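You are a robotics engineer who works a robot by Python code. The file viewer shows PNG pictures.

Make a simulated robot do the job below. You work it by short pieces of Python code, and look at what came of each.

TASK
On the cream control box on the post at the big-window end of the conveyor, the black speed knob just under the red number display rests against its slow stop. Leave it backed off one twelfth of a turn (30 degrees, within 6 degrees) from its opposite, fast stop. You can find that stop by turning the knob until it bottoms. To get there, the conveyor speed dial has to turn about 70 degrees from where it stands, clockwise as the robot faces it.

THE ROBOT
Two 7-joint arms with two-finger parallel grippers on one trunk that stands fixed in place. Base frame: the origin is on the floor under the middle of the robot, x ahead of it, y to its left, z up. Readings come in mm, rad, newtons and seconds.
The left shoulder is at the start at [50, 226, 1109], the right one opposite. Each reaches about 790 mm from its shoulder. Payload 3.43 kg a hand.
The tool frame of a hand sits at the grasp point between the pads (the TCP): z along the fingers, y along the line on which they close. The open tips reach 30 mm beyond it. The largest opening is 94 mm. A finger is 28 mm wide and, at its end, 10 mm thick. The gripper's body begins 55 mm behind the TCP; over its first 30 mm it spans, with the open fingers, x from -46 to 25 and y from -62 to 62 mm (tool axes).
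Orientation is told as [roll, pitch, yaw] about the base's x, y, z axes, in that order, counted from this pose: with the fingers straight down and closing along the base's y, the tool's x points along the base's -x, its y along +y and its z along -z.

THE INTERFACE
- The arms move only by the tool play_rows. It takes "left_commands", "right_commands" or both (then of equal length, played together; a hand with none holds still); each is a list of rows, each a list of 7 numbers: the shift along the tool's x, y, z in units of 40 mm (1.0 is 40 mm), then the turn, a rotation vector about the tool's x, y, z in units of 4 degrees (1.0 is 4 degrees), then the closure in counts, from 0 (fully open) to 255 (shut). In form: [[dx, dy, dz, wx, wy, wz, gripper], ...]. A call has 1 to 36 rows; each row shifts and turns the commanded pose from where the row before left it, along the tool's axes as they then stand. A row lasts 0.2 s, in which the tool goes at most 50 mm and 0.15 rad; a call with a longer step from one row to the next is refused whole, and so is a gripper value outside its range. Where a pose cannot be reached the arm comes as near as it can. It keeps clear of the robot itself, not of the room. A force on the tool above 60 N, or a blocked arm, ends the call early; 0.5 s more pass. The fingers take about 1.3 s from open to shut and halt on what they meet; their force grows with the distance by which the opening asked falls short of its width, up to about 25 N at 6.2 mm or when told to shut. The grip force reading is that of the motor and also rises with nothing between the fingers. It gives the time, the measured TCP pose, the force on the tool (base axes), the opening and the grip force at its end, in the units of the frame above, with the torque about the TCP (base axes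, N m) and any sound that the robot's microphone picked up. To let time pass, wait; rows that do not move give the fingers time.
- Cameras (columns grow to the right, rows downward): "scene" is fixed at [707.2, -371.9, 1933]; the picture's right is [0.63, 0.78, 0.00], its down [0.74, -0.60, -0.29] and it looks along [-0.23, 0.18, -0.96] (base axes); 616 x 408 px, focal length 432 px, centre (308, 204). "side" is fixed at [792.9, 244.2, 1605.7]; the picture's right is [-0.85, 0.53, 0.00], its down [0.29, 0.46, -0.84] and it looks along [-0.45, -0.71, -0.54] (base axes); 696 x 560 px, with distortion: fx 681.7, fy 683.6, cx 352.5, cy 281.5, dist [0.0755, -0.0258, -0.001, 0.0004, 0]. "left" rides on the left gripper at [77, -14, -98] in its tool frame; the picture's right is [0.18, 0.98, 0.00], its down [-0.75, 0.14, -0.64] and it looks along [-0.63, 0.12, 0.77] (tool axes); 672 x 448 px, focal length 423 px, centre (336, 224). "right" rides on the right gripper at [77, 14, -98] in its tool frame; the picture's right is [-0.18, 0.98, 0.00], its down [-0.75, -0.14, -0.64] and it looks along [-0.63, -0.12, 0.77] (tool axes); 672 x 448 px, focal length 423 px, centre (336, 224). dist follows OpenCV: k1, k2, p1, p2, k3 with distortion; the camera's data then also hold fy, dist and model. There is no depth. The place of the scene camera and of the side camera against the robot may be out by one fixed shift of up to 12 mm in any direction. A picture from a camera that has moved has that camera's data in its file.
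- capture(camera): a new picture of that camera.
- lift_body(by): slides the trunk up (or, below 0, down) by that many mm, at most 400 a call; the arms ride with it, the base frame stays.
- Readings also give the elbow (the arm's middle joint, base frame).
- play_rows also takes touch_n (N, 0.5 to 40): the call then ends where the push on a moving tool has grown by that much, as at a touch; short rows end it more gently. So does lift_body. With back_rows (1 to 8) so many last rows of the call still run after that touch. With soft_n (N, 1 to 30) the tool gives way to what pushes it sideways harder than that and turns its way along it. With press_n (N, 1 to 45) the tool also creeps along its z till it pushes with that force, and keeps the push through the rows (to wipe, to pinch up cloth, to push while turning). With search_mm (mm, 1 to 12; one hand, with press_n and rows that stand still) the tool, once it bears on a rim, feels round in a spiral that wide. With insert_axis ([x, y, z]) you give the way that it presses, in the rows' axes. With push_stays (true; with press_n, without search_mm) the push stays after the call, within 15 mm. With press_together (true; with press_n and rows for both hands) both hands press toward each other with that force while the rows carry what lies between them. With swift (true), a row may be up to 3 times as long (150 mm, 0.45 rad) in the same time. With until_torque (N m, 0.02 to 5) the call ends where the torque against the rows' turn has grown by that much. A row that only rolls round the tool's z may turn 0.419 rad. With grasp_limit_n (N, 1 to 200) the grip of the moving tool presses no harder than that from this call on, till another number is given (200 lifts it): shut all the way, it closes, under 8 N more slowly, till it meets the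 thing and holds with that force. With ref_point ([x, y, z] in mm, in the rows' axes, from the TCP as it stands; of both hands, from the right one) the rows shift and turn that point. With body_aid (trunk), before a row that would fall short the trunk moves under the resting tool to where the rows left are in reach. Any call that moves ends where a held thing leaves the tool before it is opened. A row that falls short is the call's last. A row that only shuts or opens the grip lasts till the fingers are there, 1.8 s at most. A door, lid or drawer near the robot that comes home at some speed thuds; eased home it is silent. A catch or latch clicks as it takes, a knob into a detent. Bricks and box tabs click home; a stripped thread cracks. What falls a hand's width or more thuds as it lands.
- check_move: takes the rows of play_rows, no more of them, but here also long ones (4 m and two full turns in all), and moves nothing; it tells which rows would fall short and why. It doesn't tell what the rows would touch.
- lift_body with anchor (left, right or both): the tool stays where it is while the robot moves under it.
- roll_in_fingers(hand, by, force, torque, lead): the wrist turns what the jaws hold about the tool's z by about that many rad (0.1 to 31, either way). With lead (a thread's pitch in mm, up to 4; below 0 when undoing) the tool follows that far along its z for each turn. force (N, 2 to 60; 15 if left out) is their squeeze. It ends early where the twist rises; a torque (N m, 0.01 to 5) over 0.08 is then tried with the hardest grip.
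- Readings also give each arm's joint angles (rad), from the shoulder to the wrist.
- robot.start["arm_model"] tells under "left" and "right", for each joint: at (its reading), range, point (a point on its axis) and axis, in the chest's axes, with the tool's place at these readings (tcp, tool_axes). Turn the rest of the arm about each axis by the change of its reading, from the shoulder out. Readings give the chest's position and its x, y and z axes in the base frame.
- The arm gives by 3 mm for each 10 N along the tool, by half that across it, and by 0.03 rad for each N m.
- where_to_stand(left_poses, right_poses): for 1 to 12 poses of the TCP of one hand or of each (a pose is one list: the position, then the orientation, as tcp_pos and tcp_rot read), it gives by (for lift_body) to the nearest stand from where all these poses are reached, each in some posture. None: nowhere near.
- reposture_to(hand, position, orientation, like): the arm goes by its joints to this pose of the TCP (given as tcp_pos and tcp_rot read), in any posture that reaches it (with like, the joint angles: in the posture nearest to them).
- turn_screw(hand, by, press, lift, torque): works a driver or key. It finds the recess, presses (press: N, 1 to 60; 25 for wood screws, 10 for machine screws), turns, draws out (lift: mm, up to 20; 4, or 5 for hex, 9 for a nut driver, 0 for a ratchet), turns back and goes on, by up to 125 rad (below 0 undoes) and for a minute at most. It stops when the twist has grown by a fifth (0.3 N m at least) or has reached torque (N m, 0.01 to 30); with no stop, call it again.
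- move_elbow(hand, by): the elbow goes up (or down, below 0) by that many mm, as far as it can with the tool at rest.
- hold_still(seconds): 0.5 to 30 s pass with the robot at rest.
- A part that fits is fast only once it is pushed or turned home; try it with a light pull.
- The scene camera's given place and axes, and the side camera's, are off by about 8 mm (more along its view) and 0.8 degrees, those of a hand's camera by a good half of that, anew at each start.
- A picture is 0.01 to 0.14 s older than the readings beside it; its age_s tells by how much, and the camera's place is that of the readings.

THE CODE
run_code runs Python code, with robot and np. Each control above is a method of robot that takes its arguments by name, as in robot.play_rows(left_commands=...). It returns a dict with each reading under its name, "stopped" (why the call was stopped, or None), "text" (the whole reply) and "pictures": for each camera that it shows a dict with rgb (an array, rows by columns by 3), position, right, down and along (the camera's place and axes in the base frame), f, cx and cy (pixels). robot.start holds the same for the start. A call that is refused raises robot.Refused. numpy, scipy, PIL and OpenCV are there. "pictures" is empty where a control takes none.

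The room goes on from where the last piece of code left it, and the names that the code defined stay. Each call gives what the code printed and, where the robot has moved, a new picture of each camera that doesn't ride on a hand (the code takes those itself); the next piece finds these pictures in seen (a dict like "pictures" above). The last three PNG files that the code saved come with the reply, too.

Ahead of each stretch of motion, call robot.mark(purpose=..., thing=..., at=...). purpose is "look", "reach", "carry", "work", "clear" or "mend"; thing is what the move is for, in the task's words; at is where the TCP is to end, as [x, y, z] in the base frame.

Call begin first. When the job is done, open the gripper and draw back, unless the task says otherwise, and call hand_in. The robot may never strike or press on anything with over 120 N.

Request:
begin()

```text
The code runs in /workdir/runs/start0.
time: 0.0
left_tcp_pos: [345.9, -37.8, 1313.0]
left_tcp_rot: [-0.001, -0.001, 0.002]
left_ft_force: [-0.3, 0.0, 0.9]
left_wrist_torque: [-0.01, 0.06, -0.01]
left_gripper_width: 94.0
left_grasp_force: 0.0
left_joint angles: [2.581, -0.066, -1.744, 0.878, 2.538, -2.011, 1.084]
left_elbow: [213.2, 185.8, 1362.5]
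right_tcp_pos: [386.3, -412.6, 1250.2]
right_tcp_rot: [0.0, -0.001, 0.0]
right_ft_force: [-0.5, 0.6, 0.4]
right_wrist_torque: [0.02, 0.01, -0.02]
right_gripper_width: 94.1
right_grasp_force: 0.0
right_joint angles: [-0.22, 2.37, 0.508, 1.25, 2.295, -1.932, 0.119]
right_elbow: [115.5, -431.0, 1326.5]
trunk travel left (down, up): [-136.0, 131.0]
chest position: [-0.4, 0.5, 1107.9]
chest axes: [[1.0, 0.0002, 0.0], [-0.0002, 1.0, 0.0], [0.0, 0.0, 1.0]]
at 0 s; pictures: scene, side
```

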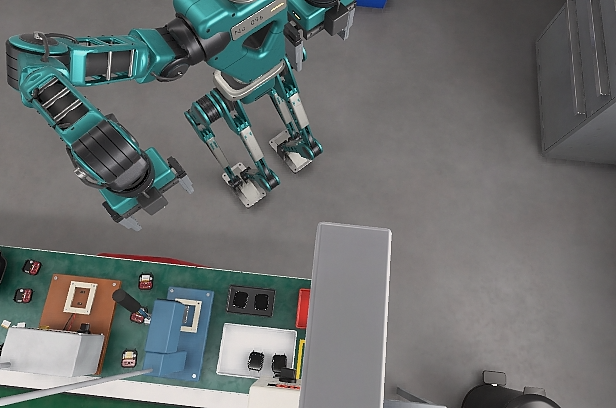

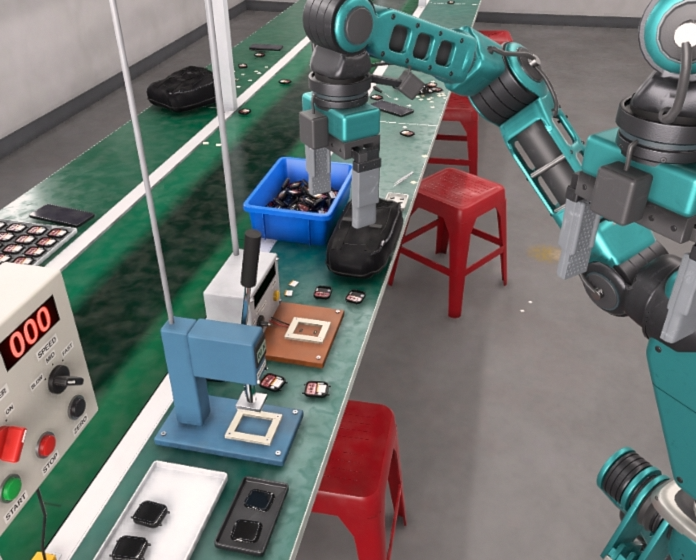

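```python
from PIL import Image
import cv2, json
print({k:v for k,v in robot.start.items() if k not in('pictures','text')})
for n,p in robot.start['pictures'].items():
    print(n,{k:v for k,v in p.items() if k!='rgb'})
def up(p,box,s,name):
    im=Image.fromarray(p['rgb']).crop(box); im=im.resize((im.width*s,im.height*s),Image.BICUBIC); im.save(name)
P=robot.start['pictures']
up(P['side'],(0,250,160,560),4,'a.png')
up(P['scene'],(220,320,380,408),6,'b.png')
l=robot.capture(camera='left'); r=robot.capture(camera='right')
print(l['text'])
Image.fromarray(np.vstack([l['pictures']['left']['rgb'],r['pictures']['right']['rgb']])).save('c.png')
```

```text
{'stopped': None, 'time': 0.0, 'left_tcp_pos': [345.9, -37.8, 1313.0], 'left_tcp_rot': [-0.001, -0.001, 0.002], 'left_ft_force': [-0.3, 0.0, 0.9], 'left_wrist_torque': [-0.01, 0.06, -0.01], 'left_gripper_width': 94.0, 'left_grasp_force': 0.0, 'left_joint angles': [2.581, -0.066, -1.744, 0.878, 2.538, -2.011, 1.084], 'left_elbow': [213.2, 185.8, 1362.5], 'right_tcp_pos': [386.3, -412.6, 1250.2], 'right_tcp_rot': [0.0, -0.001, 0.0], 'right_ft_force': [-0.5, 0.6, 0.4], 'right_wrist_torque': [0.02, 0.01, -0.02], 'right_gripper_width': 94.1, 'right_grasp_force': 0.0, 'right_joint angles': [-0.22, 2.37, 0.508, 1.25, 2.295, -1.932, 0.119], 'right_elbow': [115.5, -431.0, 1326.5], 'trunk travel left (down, up)': [-136.0, 131.0], 'chest position': [-0.4, 0.5, 1107.9], 'chest axes': [[1.0, 0.0002, 0.0], [-0.0002, 1.0, 0.0], [0.0, 0.0, 1.0]], 'arm_model': {'left': {'at': [2.58117, -0.0672, -1.74393, 0.87808, 2.53771, -2.0101, 1.08437], 'range': [[-1.15192, 2.96706], [-0.40143, 2.56563], [-2.56563, 2.56563], [0.03491, 2.51327], [-2.86234, 2.86234], [-2.00713, 2.00713], [-3.00197, 3.00197]], 'point': [[50.0, 161.2, 0.0], [50.0, 225.6, 0.0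], [98.3, 219.5, 77.0], [213.3, 185.6, 253.8], [260.0, 121.9, 308.8], [344.7, -37.8, 394.0], [344.7, -37.9, 339.0]], 'axis': [[0.0, -1.0, 0.0], [-0.847, 0.0, 0.5315], [-0.5303, 0.0671, -0.8451], [0.8405, 0.1718, -0.5138], [-0.4239, 0.7992, -0.4262], [-0.8835, -0.4685, 0.0002], [-0.0003, 0.001, 1.0]], 'slides': [False, False, False, False, False, False, False], 'tcp': [344.8, -38.0, 204.0], 'tool_axes': [[-1.0, -0.0012, -0.0003], [-0.0012, 1.0, -0.001], [0.0003, -0.001, -1.0]]}, 'right': {'at': [-0.22044, 2.37068, 0.50754, 1.25035, 2.29563, -1.93138, 0.11921], 'range': [[-1.15192, 2.96706], [-0.40143, 2.56563], [-2.56563, 2.56563], [0.03491, 2.51327], [-2.86234, 2.86234], [-2.00713, 2.00713], [-3.00197, 3.00197]], 'point': [[50.0, -161.2, 0.0], [50.0, -225.6, 0.0], [64.3, -289.1, 63.8], [116.2, -430.3, 215.4], [200.7, -435.3, 261.0], [386.5, -413.0, 331.6], [386.5, -413.0, 276.6]], 'axis': [[0.0, -1.0, 0.0], [-0.9758, 0.0, 0.2186], [0.1568, -0.6968, 0.7], [-0.3412, 0.6269, 0.7004], [0.929, 0.1115, 0.3528], [0.1191, -0.9929, 0.0], [0.0, 0.0, -1.0]], 'slides': [False, False, False, False, False, False, False], 'tcp': [386.5, -413.0, 141.6], 'tool_axes': [[-1.0, -0.0003, 0.0], [-0.0003, 1.0, 0.0], [0.0, 0.0, -1.0]]}}}
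scene {'position': array([ 707.2, -371.9, 1933. ]), 'right': array([0.6266, 0.7794, 0.    ]), 'down': array([ 0.7447, -0.5987, -0.2949]), 'along': array([-0.2299,  0.1848, -0.9555]), 'f': 432.5, 'cx': 308.0, 'cy': 204.0, 'age_s': 0.039}
right {'position': array([ 308.7, -399.9, 1348.2]), 'right': array([1.836e-01, 9.830e-01, 4.000e-04]), 'down': array([ 0.7536, -0.1411,  0.642 ]), 'along': array([ 0.6311, -0.1176, -0.7667]), 'f': 423.2, 'cx': 336.0, 'cy': 224.0, 'age_s': 0.048}
left {'position': array([ 266.1,  -51.2, 1410.2]), 'right': array([-1.859e-01,  9.825e-01, -5.000e-04]), 'down': array([0.753 , 0.1428, 0.6424]), 'along': array([ 0.6313,  0.119 , -0.7663]), 'f': 423.2, 'cx': 336.0, 'cy': 224.0, 'age_s': 0.014}
side {'position': array([ 792.9,  244.2, 1605.7]), 'right': array([-0.8464,  0.5326,  0.    ]), 'down': array([ 0.288 ,  0.4577, -0.8412]), 'along': array([-0.448 , -0.712 , -0.5408]), 'f': 681.7, 'cx': 352.5, 'cy': 281.5, 'fy': 683.6, 'dist': array([ 0.0755, -0.0258, -0.001 ,  0.0004,  0.    ]), 'model': 'radial', 'age_s': 0.041}
taken
at 0 s; pictures: a.png, b.png, c.png
```

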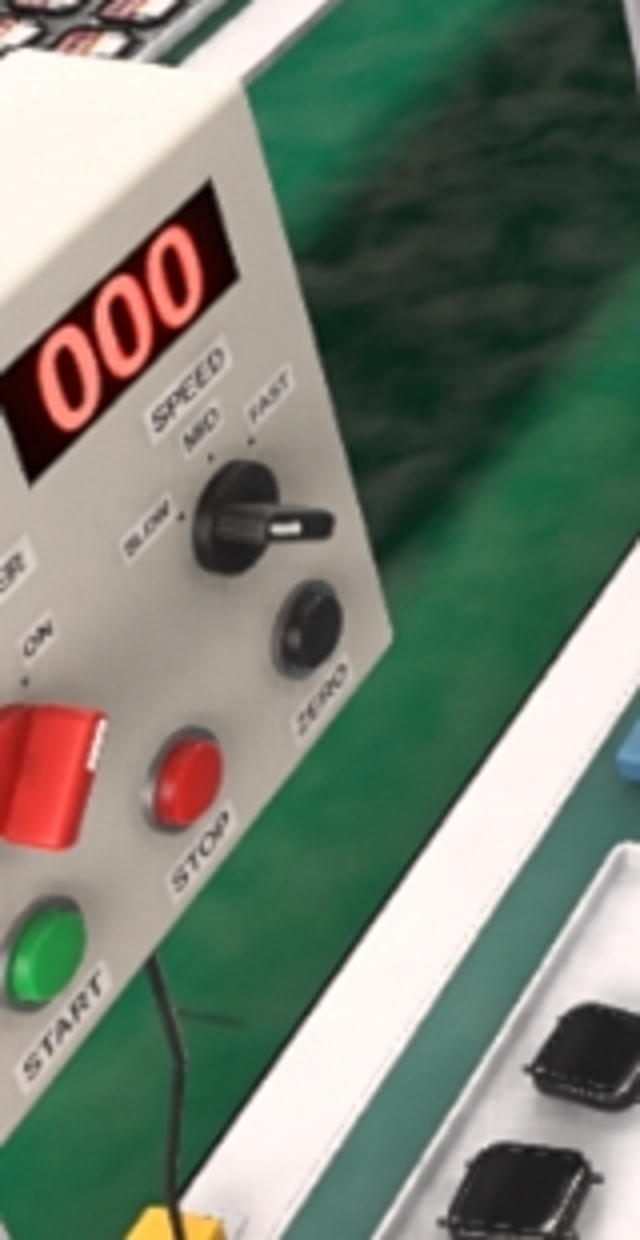

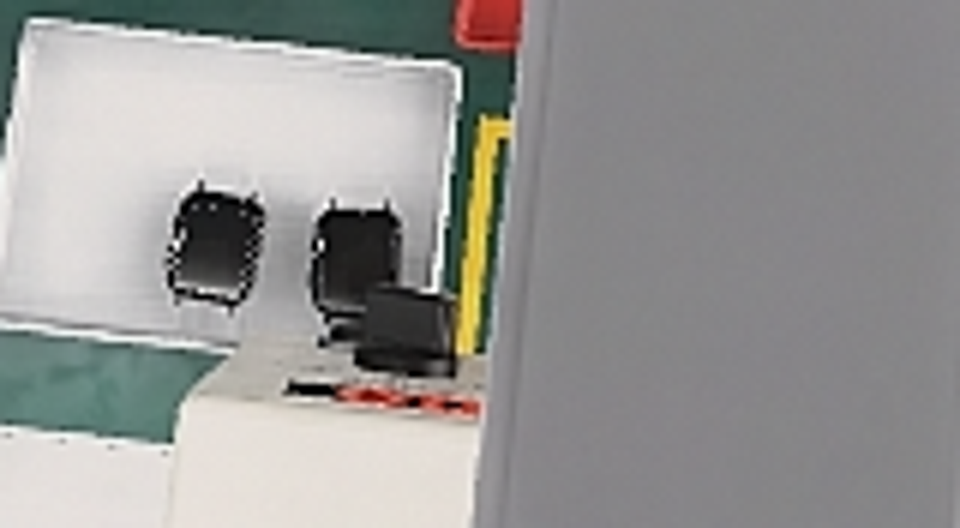

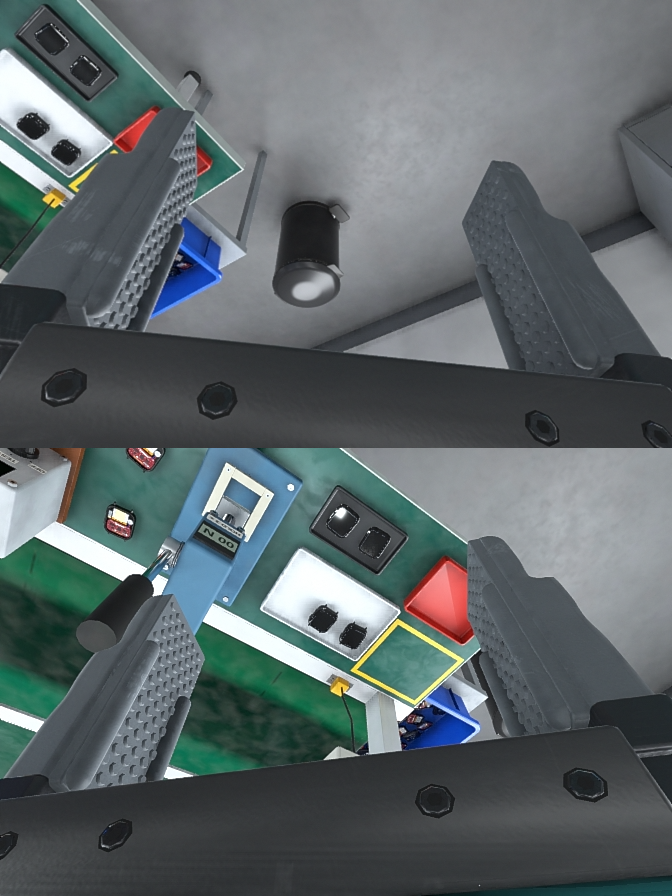

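```python
from scipy.spatial.transform import Rotation as Rot
np.set_printoptions(precision=3,suppress=True)
def ray(c,u,v):
    fy=c.get('fy',c['f'])
    if 'dist' in c:
        K=np.array([[c['f'],0,c['cx']],[0,fy,c['cy']],[0,0,1]])
        x,y=cv2.undistortPoints(np.array([[[u,v]]],float),K,np.array(c['dist'])).ravel()
    else: x,y=(u-c['cx'])/c['f'],(v-c['cy'])/fy
    d=np.array(c['along'])+x*np.array(c['right'])+y*np.array(c['down'])
    return np.array(c['position'],float),d/np.linalg.norm(d)
def proj(c,p):
    q=np.array(p,float)-c['position']; z=q@c['along']; x=q@c['right']/z; y=q@c['down']/z
    if 'dist' in c:
        k1,k2,p1,p2,k3=c['dist']; r=x*x+y*y; k=1+k1*r+k2*r*r+k3*r**3
        x,y=x*k+2*p1*x*y+p2*(r+2*x*x), y*k+p1*(r+2*y*y)+2*p2*x*y
    return np.stack([c['cx']+c['f']*x,c['cy']+c.get('fy',c['f'])*y],-1)
def tri(*rs):
    A=sum(np.eye(3)-np.outer(d,d) for o,d in rs); b=sum((np.eye(3)-np.outer(d,d))@o for o,d in rs)
    p=np.linalg.solve(A,b); return p,[round(float(np.linalg.norm(np.cross(p-o,d))),1) for o,d in rs]
def hit(r,p0,n):
    o,d=r; return o+d*((np.array(p0)-o)@n)/(d@n)
S,C=P['side'],P['scene']
print('skirt',tri(ray(S,58.7,379.3),ray(C,287.5,380)))
print('tip',tri(ray(S,75.5,381),ray(C,288.5,368.5)))
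print('box top corner',tri(ray(S,61,272),ray(C,250.5,386.5)))
print('box bot corner',tri(ray(S,98,409.5),ray(C,259.5,377)))
print('lever top',tri(ray(S,253,233),ray(C,118,295),ray(P['right'],96,635-448)))
print('tray w1',tri(ray(S,150,513),ray(C,256,360),ray(P['right'],323,618-448),ray(P['left'],33,125)))
print('tray w2',tri(ray(S,129,549),ray(C,279.5,363),ray(P['right'],353,636-448),ray(P['left'],66,151)))
print('tray w3',tri(ray(S,258,499),ray(C,239,298),ray(P['right'],343,521-448),ray(P['left'],51,38)))
Z=np.array([0,0,1.])
for c,pts in((C,[(0,246),(310,279)]),(S,[(297,558),(430,150)])):
    a,b=[hit(ray(c,*p),[0,0,760],Z) for p in pts]; print(a,b,np.degrees(np.arctan2(*(b-a)[1::-1])))
up(S,(20,330,110,430),10,'a.png'); up(C,(240,350,310,408),14,'b.png')
```

```text
skirt (array([ 748.484, -448.334, 1082.052]), [6.9, 6.9])
tip (array([ 733.683, -434.758, 1082.388]), [6.5, 6.5])
box top corner (array([ 713.657, -490.011, 1193.14 ]), [5.8, 5.8])
box bot corner (array([ 711.913, -499.29 ,  976.245]), [6.8, 6.8])
lever top (array([ 436.489, -593.973, 1116.08 ]), [4.6, 9.8, 6.8])
tray w1 (array([ 679.392, -497.437,  755.444]), [6.6, 18.1, 6.8, 8.4])
tray w2 (array([ 723.116, -454.252,  755.075]), [7.1, 18.8, 6.6, 8.1])
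tray w3 (array([ 528.105, -438.716,  749.174]), [8.9, 21.0, 8.1, 8.5])
[ -12.483 -882.49   760.   ] [ 593.163 -273.338  760.   ] 45.16533205652706
[ 537.964 -306.827  760.   ] [ -541.196 -1402.617   760.   ] -134.56192652466095
at 0 s; pictures: a.png, b.png
```

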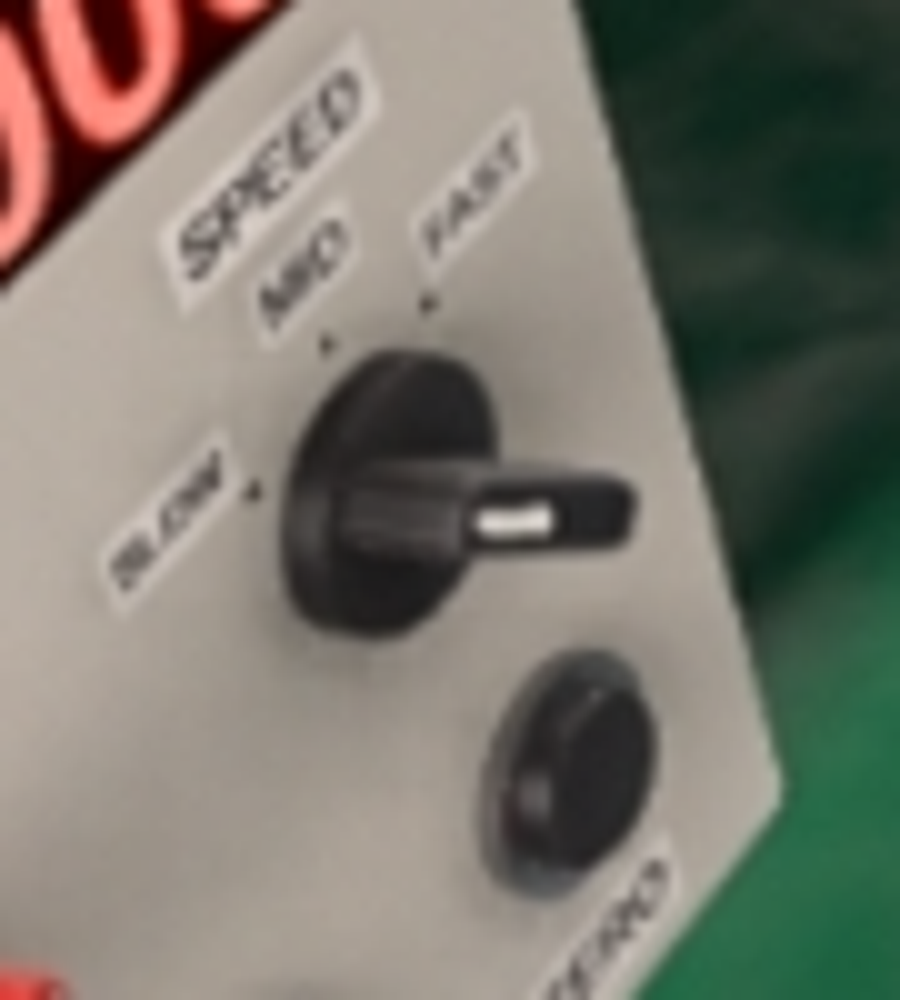

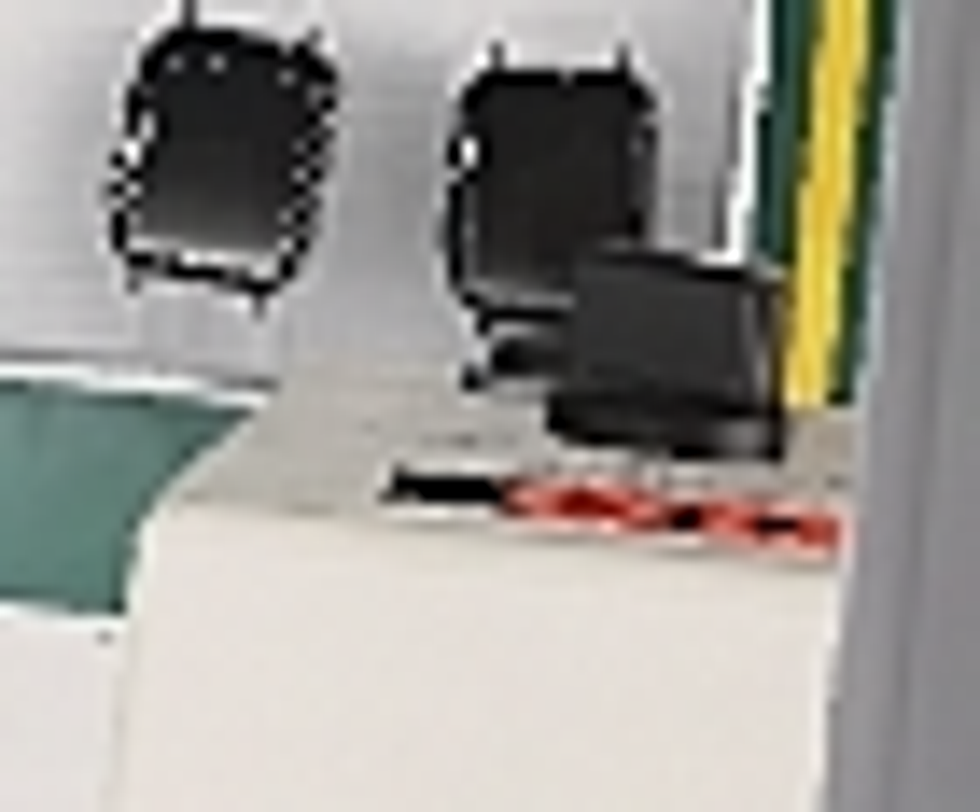

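```python
yaw=np.radians(-44.7)
a=np.array([np.cos(yaw),np.sin(yaw),0]); rt=np.cross(a,Z)
def rectify(c,p0,half=90,s=5,a_=None):
    rr=rt if a_ is None else np.cross(a_,Z)
    g=np.arange(-half,half,1/s); U,V=np.meshgrid(g,g)
    pts=p0+U[...,None]*rr-V[...,None]*Z
    uv=proj(c,pts).astype(np.float32)-0.5
    return cv2.remap(c['rgb'],uv[...,0],uv[...,1],cv2.INTER_CUBIC)
tip,_=tri(ray(S,75.3,381.6),ray(C,288.5,368.7)); print(tip,_)
base,_=tri(ray(S,57.6,379),ray(C,287.5,381.7)); print(base,_,(base-tip)@a)
b0=hit(ray(S,57.6,379),base,a); t0=hit(ray(S,75.3,381.6),tip,a); print(b0,t0,(b0-t0)@rt)
Image.fromarray(np.hstack([rectify(S,b0,90,4),rectify(S,t0,30,12)])).save('a.png')
R0=np.diag([-1.,1,-1])
def Rof(rpy): return Rot.from_euler('xyz',rpy).as_matrix()@R0
def rpyof(R): return Rot.from_matrix(R@R0).as_euler('xyz')
def Rknob(deg,ax=None):
    ax=a if ax is None else ax
    x=-Z+ax*(ax@Z); x/=np.linalg.norm(x)
    B=np.stack([x,np.cross(ax,x),ax],1)
    return B@Rot.from_rotvec([0,0,np.radians(deg)]).as_matrix()
def rows_to(p0,Ra,p1,Rb,n,g0,g1,ease=True):
    rv=Rot.from_matrix(Ra.T@Rb).as_rotvec(); rows=[]; p=np.array(p0,float); R=Ra
    for i in range(1,n+1):
        t=i/n; s=(0.5-0.5*np.cos(np.pi*t)) if ease else t
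        pn=np.array(p0)+(np.array(p1)-p0)*s; Rn=Ra@Rot.from_rotvec(rv*s).as_matrix()
        rows.append([*(R.T@(pn-p)/40),*(np.degrees(Rot.from_matrix(R.T@Rn).as_rotvec())/4),g0+(g1-g0)*t]); p,R=pn,Rn
    return [[float(v) for v in r] for r in rows]
st=robot.start
p0=np.array(st['right_tcp_pos']); Ra=Rof(st['right_tcp_rot'])
pre=tip-a*110
r1=rows_to(p0,Ra,pre,Rknob(-50),22,0,100)
r2=rows_to(pre,Rknob(-50),tip-a*10,Rknob(-50),4,100,100)
r3=rows_to(tip-a*10,Rknob(-50),tip-a*10,Rknob(60),10,100,100,False)
print(np.abs(r1).max(0),np.degrees(Rot.from_matrix(Ra.T@Rknob(-50)).magnitude()))
print(robot.check_move(right_commands=r1+r2+r3))
```

```text
[ 734.003 -435.042 1081.442] [6.5, 6.5]
[ 750.08  -450.084 1081.706] [6.2, 6.2] 22.008602053146664
[ 756.661 -443.434 1087.464] [ 741.12  -427.85  1087.696] 0.1457170243716431
[  0.351   0.338   0.397   1.178   1.084   0.075 100.   ] 90.08370871597417
{'stopped': None, 'text': 'right hand would fall short: row 23, 24, 25, 26, 27, 28, 29, 30, 31, 32, 33, 34, 35, 36 (row 23: joint 1, 2 at its end (1 is at the shoulder); short by 9.0 mm and 0.0 rad; another posture of the arm reaches the last pose; with body_aid the robot looks for a place from which the rows are in reach)', 'right hand would fall short': 'row 23, 24, 25, 26, 27, 28, 29, 30, 31, 32, 33, 34, 35, 36 (row 23: joint 1, 2 at its end (1 is at the shoulder); short by 9.0 mm and 0.0 rad; another posture of the arm reaches the last pose; with body_aid the robot looks for a place from which the rows are in reach)', 'pictures': {}}
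at 0 s; pictures: scene, side, a.png
```

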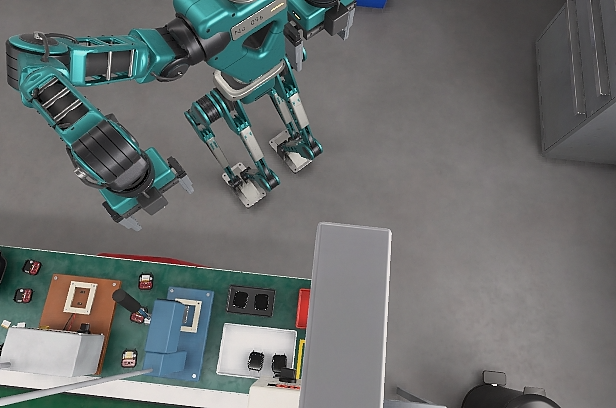

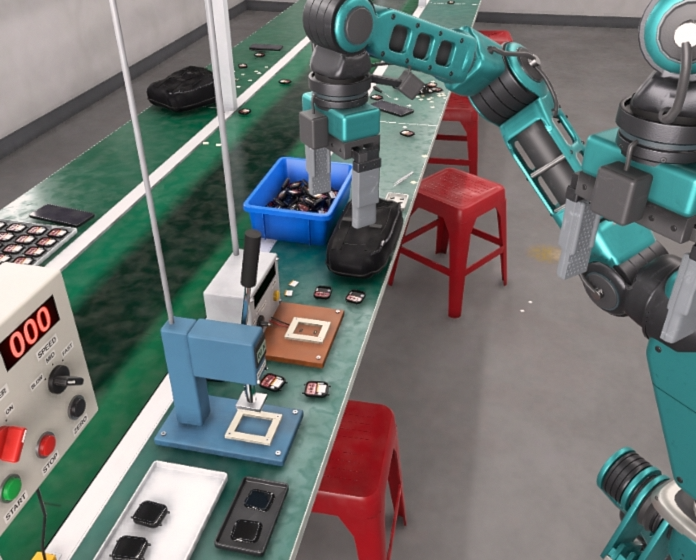

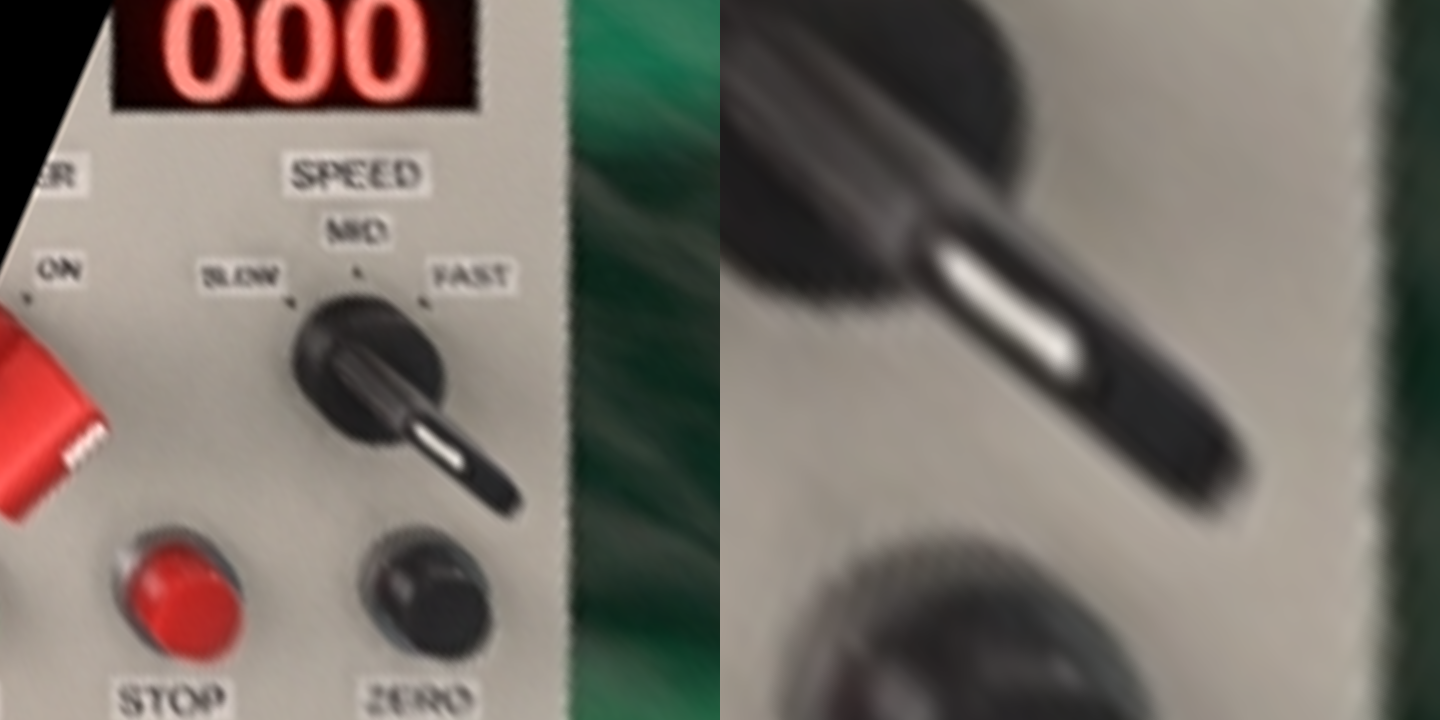

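```python
from scipy.optimize import least_squares
M=st['arm_model']['right']; chest=np.array(st['chest position']); rng=np.array(M['range'])
def fk(q):
    R=np.eye(3); t=np.zeros(3); pts=[]
    for i in range(7):
        p=np.array(M['point'][i]); ax=np.array(M['axis'][i]); ax=ax/np.linalg.norm(ax)
        pts.append(R@p+t+chest)
        Ri=Rot.from_rotvec(ax*(q[i]-M['at'][i])).as_matrix()
        t=t+R@(p-Ri@p); R=R@Ri
    return R@np.array(M['tcp'])+t+chest, R@np.array(M['tool_axes']).T, np.array(pts)
q0=np.array(M['at'])
def ik(p,R,qs,fix=None):
    def f(q):
        pp,RR,_=fk(q)
        e=[*(pp-p),*(300*Rot.from_matrix(R.T@RR).as_rotvec()),*(0.3*(q-qs))]
        if fix: e.append(100*(q[fix[0]]-fix[1]))
        return e
    s=least_squares(f,np.clip(qs,rng[:,0]+.01,rng[:,1]-.01),bounds=(rng[:,0],rng[:,1]))
    return s.x,np.linalg.norm(s.fun[:6])
grasp=tip-a*15
pre=tip-a*100
for j1 in np.arange(-1.1,2.9,0.3):
    q,e=ik(pre,Rknob(-50),np.array([j1,1.5,0.5,1.2,2,-0.5,0.1]),(0,j1))
    q2,e2=ik(grasp,Rknob(-50),q)
    print(round(j1,1),q,round(e,1),fk(q)[2][3],'|',q2,round(e2,1))
rs=np.random.RandomState(0); sol=[]
for k in range(150):
    q,e=ik(pre,Rknob(-50),rs.uniform(rng[:,0],rng[:,1]))
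    if e<0.5: sol.append(q)
sol.sort(key=lambda q:np.linalg.norm(q-q0))
for q in sol[:25]: print(q,round(np.linalg.norm(q-q0),2),fk(q)[2][3],round(np.minimum(q-rng[:,0],rng[:,1]-q).min(),2))
```

```text
-1.1 [-1.152  2.566  0.804  1.447  0.385 -1.417  1.146] 5.1 [ 295.166 -378.469 1202.013] | [-1.152  2.566  0.699  1.201  0.41  -1.112  1.145] 29.7
-0.8 [-1.074  2.566  0.712  1.502  0.427 -1.385  1.192] 17.0 [ 287.103 -379.595 1219.28 ] | [-1.152  2.566  0.699  1.201  0.41  -1.112  1.145] 29.7
-0.5 [-1.003  2.566  0.634  1.554  0.46  -1.353  1.228] 29.0 [ 278.522 -380.613 1234.755] | [-1.152  2.566  0.699  1.201  0.41  -1.112  1.145] 29.7
-0.2 [-0.939  2.566  0.57   1.6    0.484 -1.322  1.256] 40.4 [ 269.91 -381.5  1248.2 ] | [-1.152  2.566  0.699  1.201  0.41  -1.112  1.145] 29.7
0.1 [-0.88   2.566  0.515  1.643  0.504 -1.292  1.278] 51.5 [ 261.178 -382.299 1260.232] | [-1.152  2.566  0.699  1.201  0.41  -1.112  1.145] 29.7
0.4 [ 0.765  0.023  0.     1.484 -0.98  -0.962 -0.158] 13.8 [ 274.369 -231.978  902.685] | [ 1.024  0.125  0.024  1.004 -1.02  -0.803  0.031] 0.0
0.7 [ 0.802  0.018  0.     1.441 -0.99  -0.973 -0.151] 3.9 [ 281.911 -230.601  911.22 ] | [ 1.024  0.125  0.025  1.004 -1.021 -0.803  0.03 ] 0.0
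1.0 [ 1.     0.508 -0.697  1.423 -0.531 -1.355  0.274] 0.0 [ 286.482 -361.666  974.042] | [ 1.148  0.463 -0.699  1.004 -0.537 -1.065  0.357] 0.0
1.3 [ 1.3    0.682 -1.231  1.422 -0.22  -1.471  0.568] 0.0 [ 290.074 -401.932 1048.035] | [ 1.363  0.592 -1.233  1.004 -0.224 -1.152  0.599] 0.0
1.6 [ 1.6    0.706 -1.702  1.422  0.03  -1.493  0.806] 0.0 [ 293.568 -407.145 1112.378] | [ 1.583  0.611 -1.7    1.004  0.033 -1.171  0.804] 0.0
1.9 [ 1.9    0.611 -2.194  1.422  0.304 -1.449  1.067] 0.0 [ 297.584 -386.187 1180.259] | [ 1.802  0.539 -2.19   1.004  0.31  -1.136  1.023] 0.0
2.2 [ 2.096  0.45  -2.566  1.437  0.541 -1.35   1.284] 3.5 [ 298.751 -347.361 1233.028] | [ 1.933  0.417 -2.566  1.004  0.542 -1.064  1.201] 0.0
2.5 [ 2.118 -0.401  2.566  1.447  1.229 -0.587  1.96 ] 12.7 [ 300.797 -116.484 1241.256] | [ 1.932 -0.155  2.56   1.004  1.357 -0.572  1.671] 0.0
2.8 [ 2.145 -0.401  2.566  1.474  1.192 -0.563  1.985] 21.1 [ 297.053 -116.484 1248.081] | [ 1.933 -0.153  2.566  1.004  1.353 -0.575  1.669] 0.0
[ 1.093  0.587 -0.879  1.423 -0.419 -1.408  0.379] 3.82 [ 287.631 -380.6    999.078] 0.6
[ 1.173  0.634 -1.021  1.423 -0.337 -1.439  0.457] 3.82 [ 288.589 -391.316 1018.807] 0.57
[ 1.047  0.552 -0.792  1.423 -0.472 -1.385  0.33 ] 3.83 [ 287.068 -372.34   987.024] 0.62
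[ 1.046  0.552 -0.791  1.423 -0.473 -1.385  0.329] 3.83 [ 287.059 -372.183  986.817] 0.62
[ 1.21   0.651 -1.083  1.422 -0.302 -1.45   0.49 ] 3.83 [ 289.024 -395.09  1027.521] 0.56
[ 1.213  0.652 -1.089  1.422 -0.299 -1.451  0.493] 3.83 [ 289.067 -395.425 1028.363] 0.56
[ 1.013  0.521 -0.723  1.423 -0.514 -1.364  0.29 ] 3.84 [ 286.641 -364.81   977.616] 0.64
[ 1.25   0.666 -1.15   1.422 -0.265 -1.46   0.526] 3.85 [ 289.496 -398.532 1036.82 ] 0.55
[ 1.253  0.668 -1.156  1.422 -0.262 -1.461  0.528] 3.85 [ 289.534 -398.785 1037.571] 0.55
[ 1.266  0.672 -1.177  1.422 -0.25  -1.464  0.54 ] 3.85 [ 289.685 -399.736 1040.501] 0.54
[ 1.269  0.673 -1.181  1.422 -0.248 -1.464  0.541] 3.85 [ 289.711 -399.899 1041.019] 0.54
[ 1.282  0.677 -1.203  1.422 -0.236 -1.467  0.553] 3.86 [ 289.871 -400.834 1044.115] 0.54
[ 0.961  0.463 -0.611  1.423 -0.585 -1.324  0.223] 3.87 [ 285.997 -350.548  962.778] 0.68
[ 0.952  0.452 -0.591  1.423 -0.598 -1.317  0.211] 3.88 [ 285.891 -347.708  960.2  ] 0.69
[ 1.334  0.69  -1.286  1.422 -0.191 -1.476  0.596] 3.89 [ 290.468 -403.772 1055.554] 0.53
[ 0.944  0.44  -0.57   1.423 -0.611 -1.308  0.199] 3.89 [ 285.784 -344.721  957.602] 0.7
[ 0.942  0.437 -0.565  1.423 -0.615 -1.306  0.196] 3.89 [ 285.758 -343.943  956.946] 0.7
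[ 1.36   0.696 -1.328  1.422 -0.168 -1.48   0.617] 3.9 [ 290.767 -404.942 1061.249] 0.53
[ 0.929  0.418 -0.534  1.423 -0.635 -1.293  0.177] 3.9 [ 285.605 -339.23   953.118] 0.71
[ 0.915  0.395 -0.496  1.423 -0.66  -1.276  0.153] 3.92 [ 285.428 -333.161  948.559] 0.73
[ 1.396  0.702 -1.383  1.422 -0.139 -1.485  0.646] 3.92 [ 291.175 -406.212 1068.903] 0.52
[ 0.905  0.378 -0.469  1.423 -0.678 -1.264  0.137] 3.94 [ 285.311 -328.692  945.448] 0.74
[ 1.48   0.71  -1.516  1.422 -0.068 -1.492  0.712] 3.99 [ 292.154 -407.886 1086.977] 0.52
[ 0.877  0.321 -0.385  1.423 -0.734 -1.222  0.085] 3.99 [ 284.996 -313.708  936.382] 0.72
[ 0.872  0.307 -0.366  1.423 -0.747 -1.212  0.073] 4.0 [ 284.936 -310.078  934.473] 0.71
at 0 s; pictures: none, as the robot has not moved
```

```python
print('rod1',tri(ray(S,171,322),ray(C,152,371)))
for j1 in (1.1,1.3,1.5,1.8):
    q,e=ik(pre,Rknob(-50),np.array([j1,.7,-1.4,1.4,0,-1.5,0.7]),(0,j1))
    print(j1,q)
    for t in np.linspace(0,1,11):
        p,R,pts=fk(q0+(q-q0)*t)
        print('  ',round(t,1),p.round(0),'z',R[:,2].round(2),'elb',pts[3].round(0),'wr',pts[5].round(0),'tip to face',round((base-p-30*R[:,2])@a))
for dz in (-60,-100,-130):
    chest[2]=1107.9+dz
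    q,e=ik(tip-a*10,Rknob(-50),np.array([-1,2.5,.7,1.2,.4,-1.1,1.1])); print(dz,q,e)
chest[2]=1107.9
```

```text
rod1 (array([ 557.647, -673.896,  949.372]), [5.3, 5.3])
1.1 [ 1.1    0.592 -0.892  1.423 -0.412 -1.411  0.386]
   0.0 [ 386. -412. 1250.] z [ 0.  0. -1.] elb [ 116. -430. 1323.] wr [ 386. -412. 1440.] tip to face 285
   0.1 [ 365. -517. 1219.] z [ 0.07 -0.1  -0.99] elb [  84. -468. 1288.] wr [ 352. -497. 1408.] tip to face 223
   0.2 [ 341. -601. 1169.] z [ 0.07 -0.2  -0.98] elb [  63. -497. 1243.] wr [ 328. -563. 1355.] tip to face 179
   0.3 [ 326. -660. 1107.] z [ 0.04 -0.29 -0.96] elb [  55. -518. 1192.] wr [ 319. -605. 1289.] tip to face 147
   0.4 [ 329. -693. 1041.] z [-0.   -0.38 -0.93] elb [  61. -528. 1139.] wr [ 329. -621. 1217.] tip to face 121
   0.5 [ 355. -701.  983.] z [-0.01 -0.48 -0.88] elb [  81. -527. 1088.] wr [ 357. -610. 1150.] tip to face 95
   0.6 [ 404. -684.  944.] z [ 0.04 -0.59 -0.81] elb [ 112. -516. 1045.] wr [ 397. -572. 1097.] tip to face 68
   0.7 [ 472. -643.  930.] z [ 0.15 -0.7  -0.7 ] elb [ 153. -495. 1013.] wr [ 443. -510. 1063.] tip to face 44
   0.8 [ 548. -577.  949.] z [ 0.33 -0.78 -0.53] elb [ 199. -465.  995.] wr [ 486. -429. 1050.] tip to face 31
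   0.9 [ 618. -483. 1001.] z [ 0.53 -0.79 -0.3 ] elb [ 245. -427.  991.] wr [ 517. -334. 1058.] tip to face 42
   1.0 [ 663. -365. 1081.] z [ 0.71 -0.7   0.  ] elb [ 288. -382. 1001.] wr [ 528. -231. 1081.] tip to face 92
1.3 [ 1.3    0.682 -1.232  1.422 -0.22  -1.471  0.568]
   0.0 [ 386. -412. 1250.] z [ 0.  0. -1.] elb [ 116. -430. 1323.] wr [ 386. -412. 1440.] tip to face 285
   0.1 [ 359. -518. 1220.] z [ 0.05 -0.1  -0.99] elb [  81. -467. 1291.] wr [ 349. -500. 1408.] tip to face 227
   0.2 [ 330. -601. 1168.] z [ 0.04 -0.18 -0.98] elb [  58. -496. 1247.] wr [ 323. -567. 1355.] tip to face 187
   0.3 [ 312. -658. 1103.] z [-0.01 -0.25 -0.97] elb [  49. -516. 1198.] wr [ 313. -610. 1286.] tip to face 160
   0.4 [ 314. -688. 1034.] z [-0.06 -0.33 -0.94] elb [  55. -527. 1147.] wr [ 325. -625. 1213.] tip to face 137
   0.5 [ 340. -693.  975.] z [-0.08 -0.43 -0.9 ] elb [  76. -528. 1100.] wr [ 355. -612. 1146.] tip to face 113
   0.6 [ 392. -675.  936.] z [-0.04 -0.55 -0.83] elb [ 110. -520. 1062.] wr [ 399. -570. 1095.] tip to face 86
   0.7 [ 462. -635.  925.] z [ 0.08 -0.68 -0.73] elb [ 153. -502. 1036.] wr [ 447. -505. 1063.] tip to face 59
   0.8 [ 542. -571.  947.] z [ 0.28 -0.78 -0.56] elb [ 201. -476. 1025.] wr [ 489. -423. 1054.] tip to face 41
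   0.9 [ 615. -481. 1002.] z [ 0.51 -0.8  -0.32] elb [ 248. -442. 1029.] wr [ 518. -329. 1062.] tip to face 47
   1.0 [ 663. -365. 1081.] z [ 0.71 -0.7  -0.  ] elb [ 290. -402. 1048.] wr [ 528. -231. 1081.] tip to face 92
1.5 [ 1.5    0.71  -1.547  1.422 -0.052 -1.493  0.728]
   0.0 [ 386. -412. 1250.] z [ 0.  0. -1.] elb [ 116. -430. 1323.] wr [ 386. -412. 1440.] tip to face 285
   0.1 [ 354. -520. 1219.] z [ 0.05 -0.08 -1.  ] elb [  78. -466. 1291.] wr [ 346. -504. 1408.] tip to face 229
   0.2 [ 321. -603. 1164.] z [ 0.02 -0.15 -0.99] elb [  52. -495. 1248.] wr [ 317. -575. 1351.] tip to face 194
   0.3 [ 301. -657. 1093.] z [-0.03 -0.2  -0.98] elb [  43. -516. 1198.] wr [ 307. -618. 1279.] tip to face 170
   0.4 [ 304. -682. 1020.] z [-0.09 -0.27 -0.96] elb [  51. -527. 1148.] wr [ 321. -630. 1202.] tip to face 151
   0.5 [ 333. -681.  959.] z [-0.12 -0.37 -0.92] elb [  75. -528. 1103.] wr [ 356. -612. 1135.] tip to face 129
   0.6 [ 387. -660.  921.] z [-0.08 -0.5  -0.86] elb [ 112. -520. 1069.] wr [ 403. -565. 1085.] tip to face 102
   0.7 [ 460. -619.  914.] z [ 0.04 -0.65 -0.76] elb [ 158. -503. 1050.] wr [ 453. -496. 1058.] tip to face 73
   0.8 [ 541. -557.  941.] z [ 0.25 -0.77 -0.59] elb [ 208. -478. 1048.] wr [ 494. -411. 1053.] tip to face 52
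   0.9 [ 614. -472. 1000.] z [ 0.49 -0.8  -0.33] elb [ 254. -446. 1062.] wr [ 520. -320. 1063.] tip to face 54
   1.0 [ 663. -365. 1081.] z [ 0.71 -0.7  -0.  ] elb [ 292. -408. 1091.] wr [ 528. -231. 1081.] tip to face 92
1.8 [ 1.8    0.659 -2.023  1.422  0.205 -1.474  0.973]
   0.0 [ 386. -412. 1250.] z [ 0.  0. -1.] elb [ 116. -430. 1323.] wr [ 386. -412. 1440.] tip to face 285
   0.1 [ 348. -524. 1215.] z [ 0.04 -0.06 -1.  ] elb [  72. -468. 1290.] wr [ 340. -514. 1404.] tip to face 232
   0.2 [ 310. -606. 1150.] z [ 0.01 -0.09 -1.  ] elb [  45. -498. 1244.] wr [ 308. -589. 1339.] tip to face 201
   0.3 [ 291. -651. 1067.] z [-0.05 -0.11 -0.99] elb [  37. -518. 1190.] wr [ 301. -631. 1256.] tip to face 184
   0.4 [ 299. -664.  985.] z [-0.12 -0.15 -0.98] elb [  50. -528. 1139.] wr [ 323. -636. 1172.] tip to face 170
   0.5 [ 336. -651.  921.] z [-0.16 -0.24 -0.96] elb [  82. -528. 1097.] wr [ 366. -605. 1103.] tip to face 152
   0.6 [ 396. -619.  885.] z [-0.13 -0.39 -0.91] elb [ 126. -517. 1070.] wr [ 420. -544. 1058.] tip to face 127
   0.7 [ 471. -574.  885.] z [ 0.01 -0.58 -0.82] elb [ 178. -498. 1064.] wr [ 470. -465. 1041.] tip to face 99
   0.8 [ 549. -517.  922.] z [ 0.23 -0.73 -0.64] elb [ 228. -470. 1078.] wr [ 506. -378. 1044.] tip to face 75
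   0.9 [ 618. -447.  992.] z [ 0.49 -0.79 -0.36] elb [ 269. -436. 1110.] wr [ 524. -297. 1060.] tip to face 69
   1.0 [ 663. -365. 1081.] z [ 0.71 -0.7  -0.  ] elb [ 296. -397. 1156.] wr [ 528. -231. 1081.] tip to face 92
-60 [-1.152  2.566  0.853  1.094  0.427 -1.092  0.956] 17.105873266122096
-100 [-1.152  2.566  0.976  1.033  0.428 -1.088  0.819] 12.336041932828495
-130 [-1.152  2.566  1.075  0.99   0.423 -1.086  0.713] 11.535048903178604
at 0 s; pictures: none, as the robot has not moved
```

```python
for z in (1300,1400,1450,1500,1550,1600,1700):
    cs=[hit(ray(C,*uv),[0,0,z],Z) for uv in((318,223),(391,229),(300,407),(383,407))]
    print(z,[c.round(0)[:2].tolist() for c in cs],[proj(S,c).round(0).tolist() for c in cs])
print('lever pivot',tri(ray(S,251,318),ray(C,149,318),ray(P['right'],168,553-448)))
print('lever top',tri(ray(S,253,233),ray(C,118,295)),tri(ray(C,118,295),ray(P['right'],96,635-448)))
def seg(p,A,B):
    A=np.array(A,float);B=np.array(B,float);t=np.clip((p-A)@(B-A)/((B-A)@(B-A)),0,1); return np.linalg.norm(p-A-t[:,None]*(B-A),axis=1)
def body(q):
    p,R,pts=fk(q)
    L=[(pts[3]+(pts[5]-pts[3])*t,60) for t in np.linspace(0,1,6)]
    for v,r in(((0,52,20),16),((0,-52,20),16),((0,52,-25),20),((0,-52,-25),20),((-10,40,-75),40),((-10,-40,-75),40),((77,14,-98),35),((0,0,-130),50)):
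        L.append((p+R@np.array(v),r))
    return np.array([l[0] for l in L]),np.array([l[1] for l in L]),p,R
def clear(q):
    X,r,p,R=body(q)
    d1=(seg(X,(436,-594,1120),(490,-612,930))-r-15).min()
    d2=(seg(X,(557,-674,940),(557,-674,1900))-r-6).min()
    u=np.stack([(X-base)@a,(X-base)@rt,X[:,2]],1)
    lo=np.array([-25,-150,970]);hi=np.array([150,60,1195])
    d3=(np.linalg.norm(np.maximum(0,np.maximum(lo-u,u-hi)),axis=1)-r).min()
    return np.array([d1,d2,d3]),p,R,(X[:,2]+r).max()
def evalq(q,n=13):
    out=[clear(q0+(q-q0)*t) for t in np.linspace(0,1,n)]
    D=np.array([o[0] for o in out]).min(0); Ps=np.array([o[1] for o in out])
    dev=seg(Ps,Ps[0],Ps[-1]).max(); sink=min(Ps[0,2],Ps[-1,2])-Ps[:,2].min()
    L=np.linalg.norm(np.diff(Ps,axis=0),axis=1).sum(); L2=np.linalg.norm(Ps[-1]-pre)
    A=sum(Rot.from_matrix(out[i][2].T@out[i+1][2]).magnitude() for i in range(n-1)); A2=Rot.from_matrix(out[-1][2].T@Rknob(-50)).magnitude()
    return dict(D=D,dev=dev,sink=sink,L=L,L2=L2,A=A,A2=A2,p=Ps[-1],top=max(o[3] for o in out))
from scipy.optimize import minimize
def cost(q,zmin):
    e=evalq(q,9)
    pen=np.maximum(0,90-e['D']).sum()+max(0,e['dev']-180)+max(0,e['sink']-35)+max(0,e['top']-1505)+max(0,zmin-e['p'][2])
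    return e['L']+e['L2']+100*(e['A']+e['A2'])+10*pen
bnds=[(l+.25,h-.25) for l,h in rng]; bnds[1]=(-.2,1.15)
res=[]
for qs in ([0.8,1.1,-0.5,2.0,0.5,-1.6,0.3],[1.4,0.9,-0.9,1.9,0.2,-1.7,0.5]):
    s=minimize(cost,qs,args=(1230,),method='SLSQP',bounds=bnds,options=dict(maxiter=60))
    res.append(s.x); print(s.x,s.fun,evalq(s.x),fk(s.x)[1][:,2])
```

```text
1300 [[588.0, -257.0], [664.0, -177.0], [770.0, -436.0], [839.0, -349.0]] [[249.0, 247.0], [202.0, 317.0], [-8.0, 217.0], [-85.0, 280.0]]
1400 [[607.0, -275.0], [671.0, -208.0], [760.0, -426.0], [818.0, -353.0]] [[208.0, 137.0], [159.0, 184.0], [-28.0, 115.0], [-101.0, 157.0]]
1450 [[616.0, -284.0], [674.0, -223.0], [755.0, -421.0], [808.0, -355.0]] [[184.0, 74.0], [135.0, 109.0], [-40.0, 56.0], [-110.0, 87.0]]
1500 [[626.0, -293.0], [678.0, -238.0], [750.0, -416.0], [798.0, -356.0]] [[158.0, 4.0], [108.0, 27.0], [-53.0, -10.0], [-121.0, 10.0]]
1550 [[635.0, -302.0], [681.0, -254.0], [745.0, -411.0], [787.0, -358.0]] [[128.0, -74.0], [78.0, -63.0], [-68.0, -84.0], [-133.0, -74.0]]
1600 [[644.0, -311.0], [684.0, -269.0], [740.0, -406.0], [777.0, -360.0]] [[95.0, -163.0], [45.0, -163.0], [-85.0, -168.0], [-147.0, -168.0]]
1700 [[663.0, -329.0], [691.0, -300.0], [730.0, -395.0], [756.0, -364.0]] [[15.0, -376.0], [-31.0, -394.0], [-126.0, -370.0], [-176.0, -387.0]]
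lever pivot (array([ 454.546, -608.816,  950.702]), [4.4, 9.8, 11.3])
lever top (array([ 431.598, -602.021, 1110.883]), [5.8, 5.8]) (array([ 433.84 , -591.098, 1121.353]), [7.7, 7.7])
[ 0.586  1.15   0.742  1.869  1.074 -1.757 -0.655] 758.605822505694 {'D': array([ 89.873, 164.178, 282.05 ]), 'dev': np.float64(19.68262462031182), 'sink': np.float64(13.9337467943526), 'L': np.float64(163.81880428170732), 'L2': np.float64(394.482703808402), 'A': 1.3248129264941235, 'A2': 0.6805871277475081, 'p': array([ 359.956, -561.255, 1240.171]), 'top': np.float64(1499.5)} [ 0.91  -0.187 -0.369]
[ 0.266  1.15   0.949  2.175  1.308 -1.619  0.123] 692.7777083546291 {'D': array([ 89.639, 212.73 , 282.05 ]), 'dev': np.float64(32.35623904977972), 'sink': np.float64(25.54251515679516), 'L': np.float64(100.64095166830461), 'L2': np.float64(361.04766203062553), 'A': 1.3131029408890524, 'A2': 1.0021814143541345, 'p': array([ 348.165, -460.688, 1230.   ]), 'top': np.float64(1499.5)} [ 0.957 -0.026 -0.29 ]
at 0 s; pictures: none, as the robot has not moved
```

```python
print('now',clear(q0)[0])
def cost(q,zmin):
    e=evalq(q,9)
    pen=np.maximum(0,105-e['D']).sum()+max(0,e['dev']-150)+max(0,e['sink']-25)+max(0,e['top']-1505)+max(0,zmin-e['p'][2])
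    return e['L']+e['L2']+150*(e['A']+e['A2'])+10*pen
res=[]
for j2m in (1.1,0.9):
    bnds=[(l+.25,h-.25) for l,h in rng]; bnds[1]=(-.2,j2m)
    s=minimize(cost,[0.4,j2m,0.8,2.1,1.2,-1.6,-0.2],args=(1215,),method='SLSQP',bounds=bnds,options=dict(maxiter=80))
    q=s.x; res.append(q); print(q,s.fun,evalq(q))
    for t in np.linspace(0,1,6):
        qq=q0+(q-q0)*t; p,R,pts=fk(qq); print('  ',p.round(0),R[:,2].round(2),pts[3].round(0),clear(qq)[0].round(0))
    pa,Rr,_=fk(q); rv=Rot.from_matrix(Rr.T@Rknob(-50)).as_rotvec(); qq=q
    for t in np.linspace(0,1,11)[1:]:
        qq,e=ik(pa+(pre-pa)*t,Rr@Rot.from_rotvec(rv*t).as_matrix(),qq); print('   >',qq,round(e,1),fk(qq)[2][3].round(0),clear(qq)[0].round(0))
```

```text
now [145.774 227.767 282.05 ]
[ 0.326  1.1    0.975  2.263  1.391 -1.757 -0.098] 816.7550597073352 {'D': array([105.003, 224.845, 282.05 ]), 'dev': np.float64(29.25601794699349), 'sink': np.float64(14.953597235462667), 'L': np.float64(103.40896890166056), 'L2': np.float64(370.72800852408056), 'A': 1.3574290952555144, 'A2': 0.9287992217144206, 'p': array([ 323.989, -433.445, 1215.   ]), 'top': np.float64(1499.5)}
   [ 386. -412. 1250.] [ 0.  0. -1.] [ 116. -430. 1323.] [146. 228. 282.]
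   [ 366. -436. 1225.] [ 0.13  0.02 -0.99] [  85. -479. 1272.] [118. 225. 296.]
   [ 355. -445. 1207.] [ 0.33  0.05 -0.94] [  65. -512. 1207.] [106. 234. 300.]
   [ 347. -444. 1200.] [ 0.56  0.06 -0.83] [  61. -528. 1135.] [107. 235. 299.]
   [ 339. -439. 1204.] [ 0.78  0.07 -0.62] [  73. -525. 1062.] [122. 243. 305.]
   [ 324. -433. 1215.] [ 0.94  0.03 -0.34] [ 100. -503.  995.] [146. 260. 325.]
   > [ 0.278  1.108  0.844  2.311  1.217 -1.642 -0.063] 0.0 [  96. -504.  994.] [132. 243. 294.]
   > [ 0.246  1.151  0.678  2.333  1.029 -1.526  0.016] 0.0 [  92. -508. 1003.] [123. 230. 263.]
   > [ 0.262  1.243  0.451  2.326  0.838 -1.416  0.153] 0.0 [  90. -516. 1026.] [121. 219. 233.]
   > [ 0.059  1.603  0.334  2.286  0.695 -1.189  0.54 ] 0.0 [  68. -529. 1125.] [127. 213. 203.]
   > [-0.26   1.887  0.427  2.216  0.55  -1.141  0.871] 0.0 [  94. -511. 1202.] [139. 212. 174.]
   > [-0.486  2.083  0.5    2.116  0.468 -1.192  1.066] 0.0 [ 139. -485. 1239.] [157. 214. 146.]
   > [-0.662  2.249  0.552  1.988  0.44  -1.259  1.181] 0.0 [ 185. -455. 1254.] [176. 222. 119.]
   > [-0.811  2.398  0.588  1.832  0.446 -1.315  1.243] 0.0 [ 229. -423. 1255.] [198. 233.  95.]
   > [-0.947  2.535  0.615  1.646  0.47  -1.354  1.264] 0.0 [ 267. -389. 1244.] [207. 248.  76.]
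   > [-1.152  2.566  0.804  1.447  0.385 -1.417  1.146] 5.1 [ 295. -378. 1202.] [194. 263.  61.]
[ 0.449  0.9    1.036  2.143  1.506 -1.757 -0.356] 884.0779637506791 {'D': array([105.052, 221.776, 282.05 ]), 'dev': np.float64(18.55812879563263), 'sink': np.float64(6.158245638149992), 'L': np.float64(97.97357802077497), 'L2': np.float64(377.9618163257136), 'A': 1.591663967841723, 'A2': 1.130979811863661, 'p': array([ 320.263, -451.889, 1215.   ]), 'top': np.float64(1499.5)}
   [ 386. -412. 1250.] [ 0.  0. -1.] [ 116. -430. 1323.] [146. 228. 282.]
   [ 363. -441. 1231.] [ 0.18  0.1  -0.98] [  80. -485. 1263.] [118. 222. 299.]
   [ 349. -453. 1216.] [ 0.4   0.18 -0.9 ] [  61. -519. 1185.] [106. 230. 300.]
   [ 340. -456. 1209.] [ 0.63  0.25 -0.74] [  65. -529. 1100.] [107. 231. 299.]
   [ 332. -454. 1210.] [ 0.83  0.28 -0.48] [  91. -513. 1020.] [120. 237. 305.]
   [ 320. -452. 1215.] [ 0.95  0.25 -0.17] [ 135. -474.  954.] [138. 249. 321.]
   > [ 0.408  0.869  0.922  2.215  1.326 -1.652 -0.36 ] 0.0 [ 134. -467.  944.] [122. 232. 290.]
   > [ 0.379  0.855  0.777  2.264  1.122 -1.545 -0.332] 0.0 [ 133. -463.  938.] [114. 218. 260.]
   > [ 0.38   0.854  0.596  2.285  0.893 -1.456 -0.274] 0.0 [ 136. -462.  937.] [113. 209. 230.]
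   > [ 0.427  0.846  0.383  2.272  0.643 -1.402 -0.204] 0.0 [ 148. -458.  938.] [119. 203. 200.]
   > [ 0.511  0.805  0.166  2.222  0.386 -1.382 -0.152] 0.0 [ 169. -446.  936.] [130. 203. 171.]
   > [ 0.596  0.733 -0.022  2.135  0.138 -1.37  -0.119] 0.0 [ 193. -428.  932.] [146. 207. 143.]
   > [ 0.673  0.65  -0.173  2.013 -0.092 -1.35  -0.085] 0.0 [ 217. -406.  929.] [168. 216. 117.]
   > [ 0.745  0.564 -0.295  1.856 -0.303 -1.322 -0.034] 0.0 [ 240. -383.  930.] [189. 229.  93.]
   > [ 0.821  0.477 -0.396  1.662 -0.494 -1.294  0.041] 0.0 [ 262. -358.  935.] [212. 246.  74.]
   > [ 0.91   0.387 -0.483  1.423 -0.668 -1.27   0.146] 0.0 [ 285. -331.  947.] [238. 266.  61.]
at 0 s; pictures: none, as the robot has not moved
```

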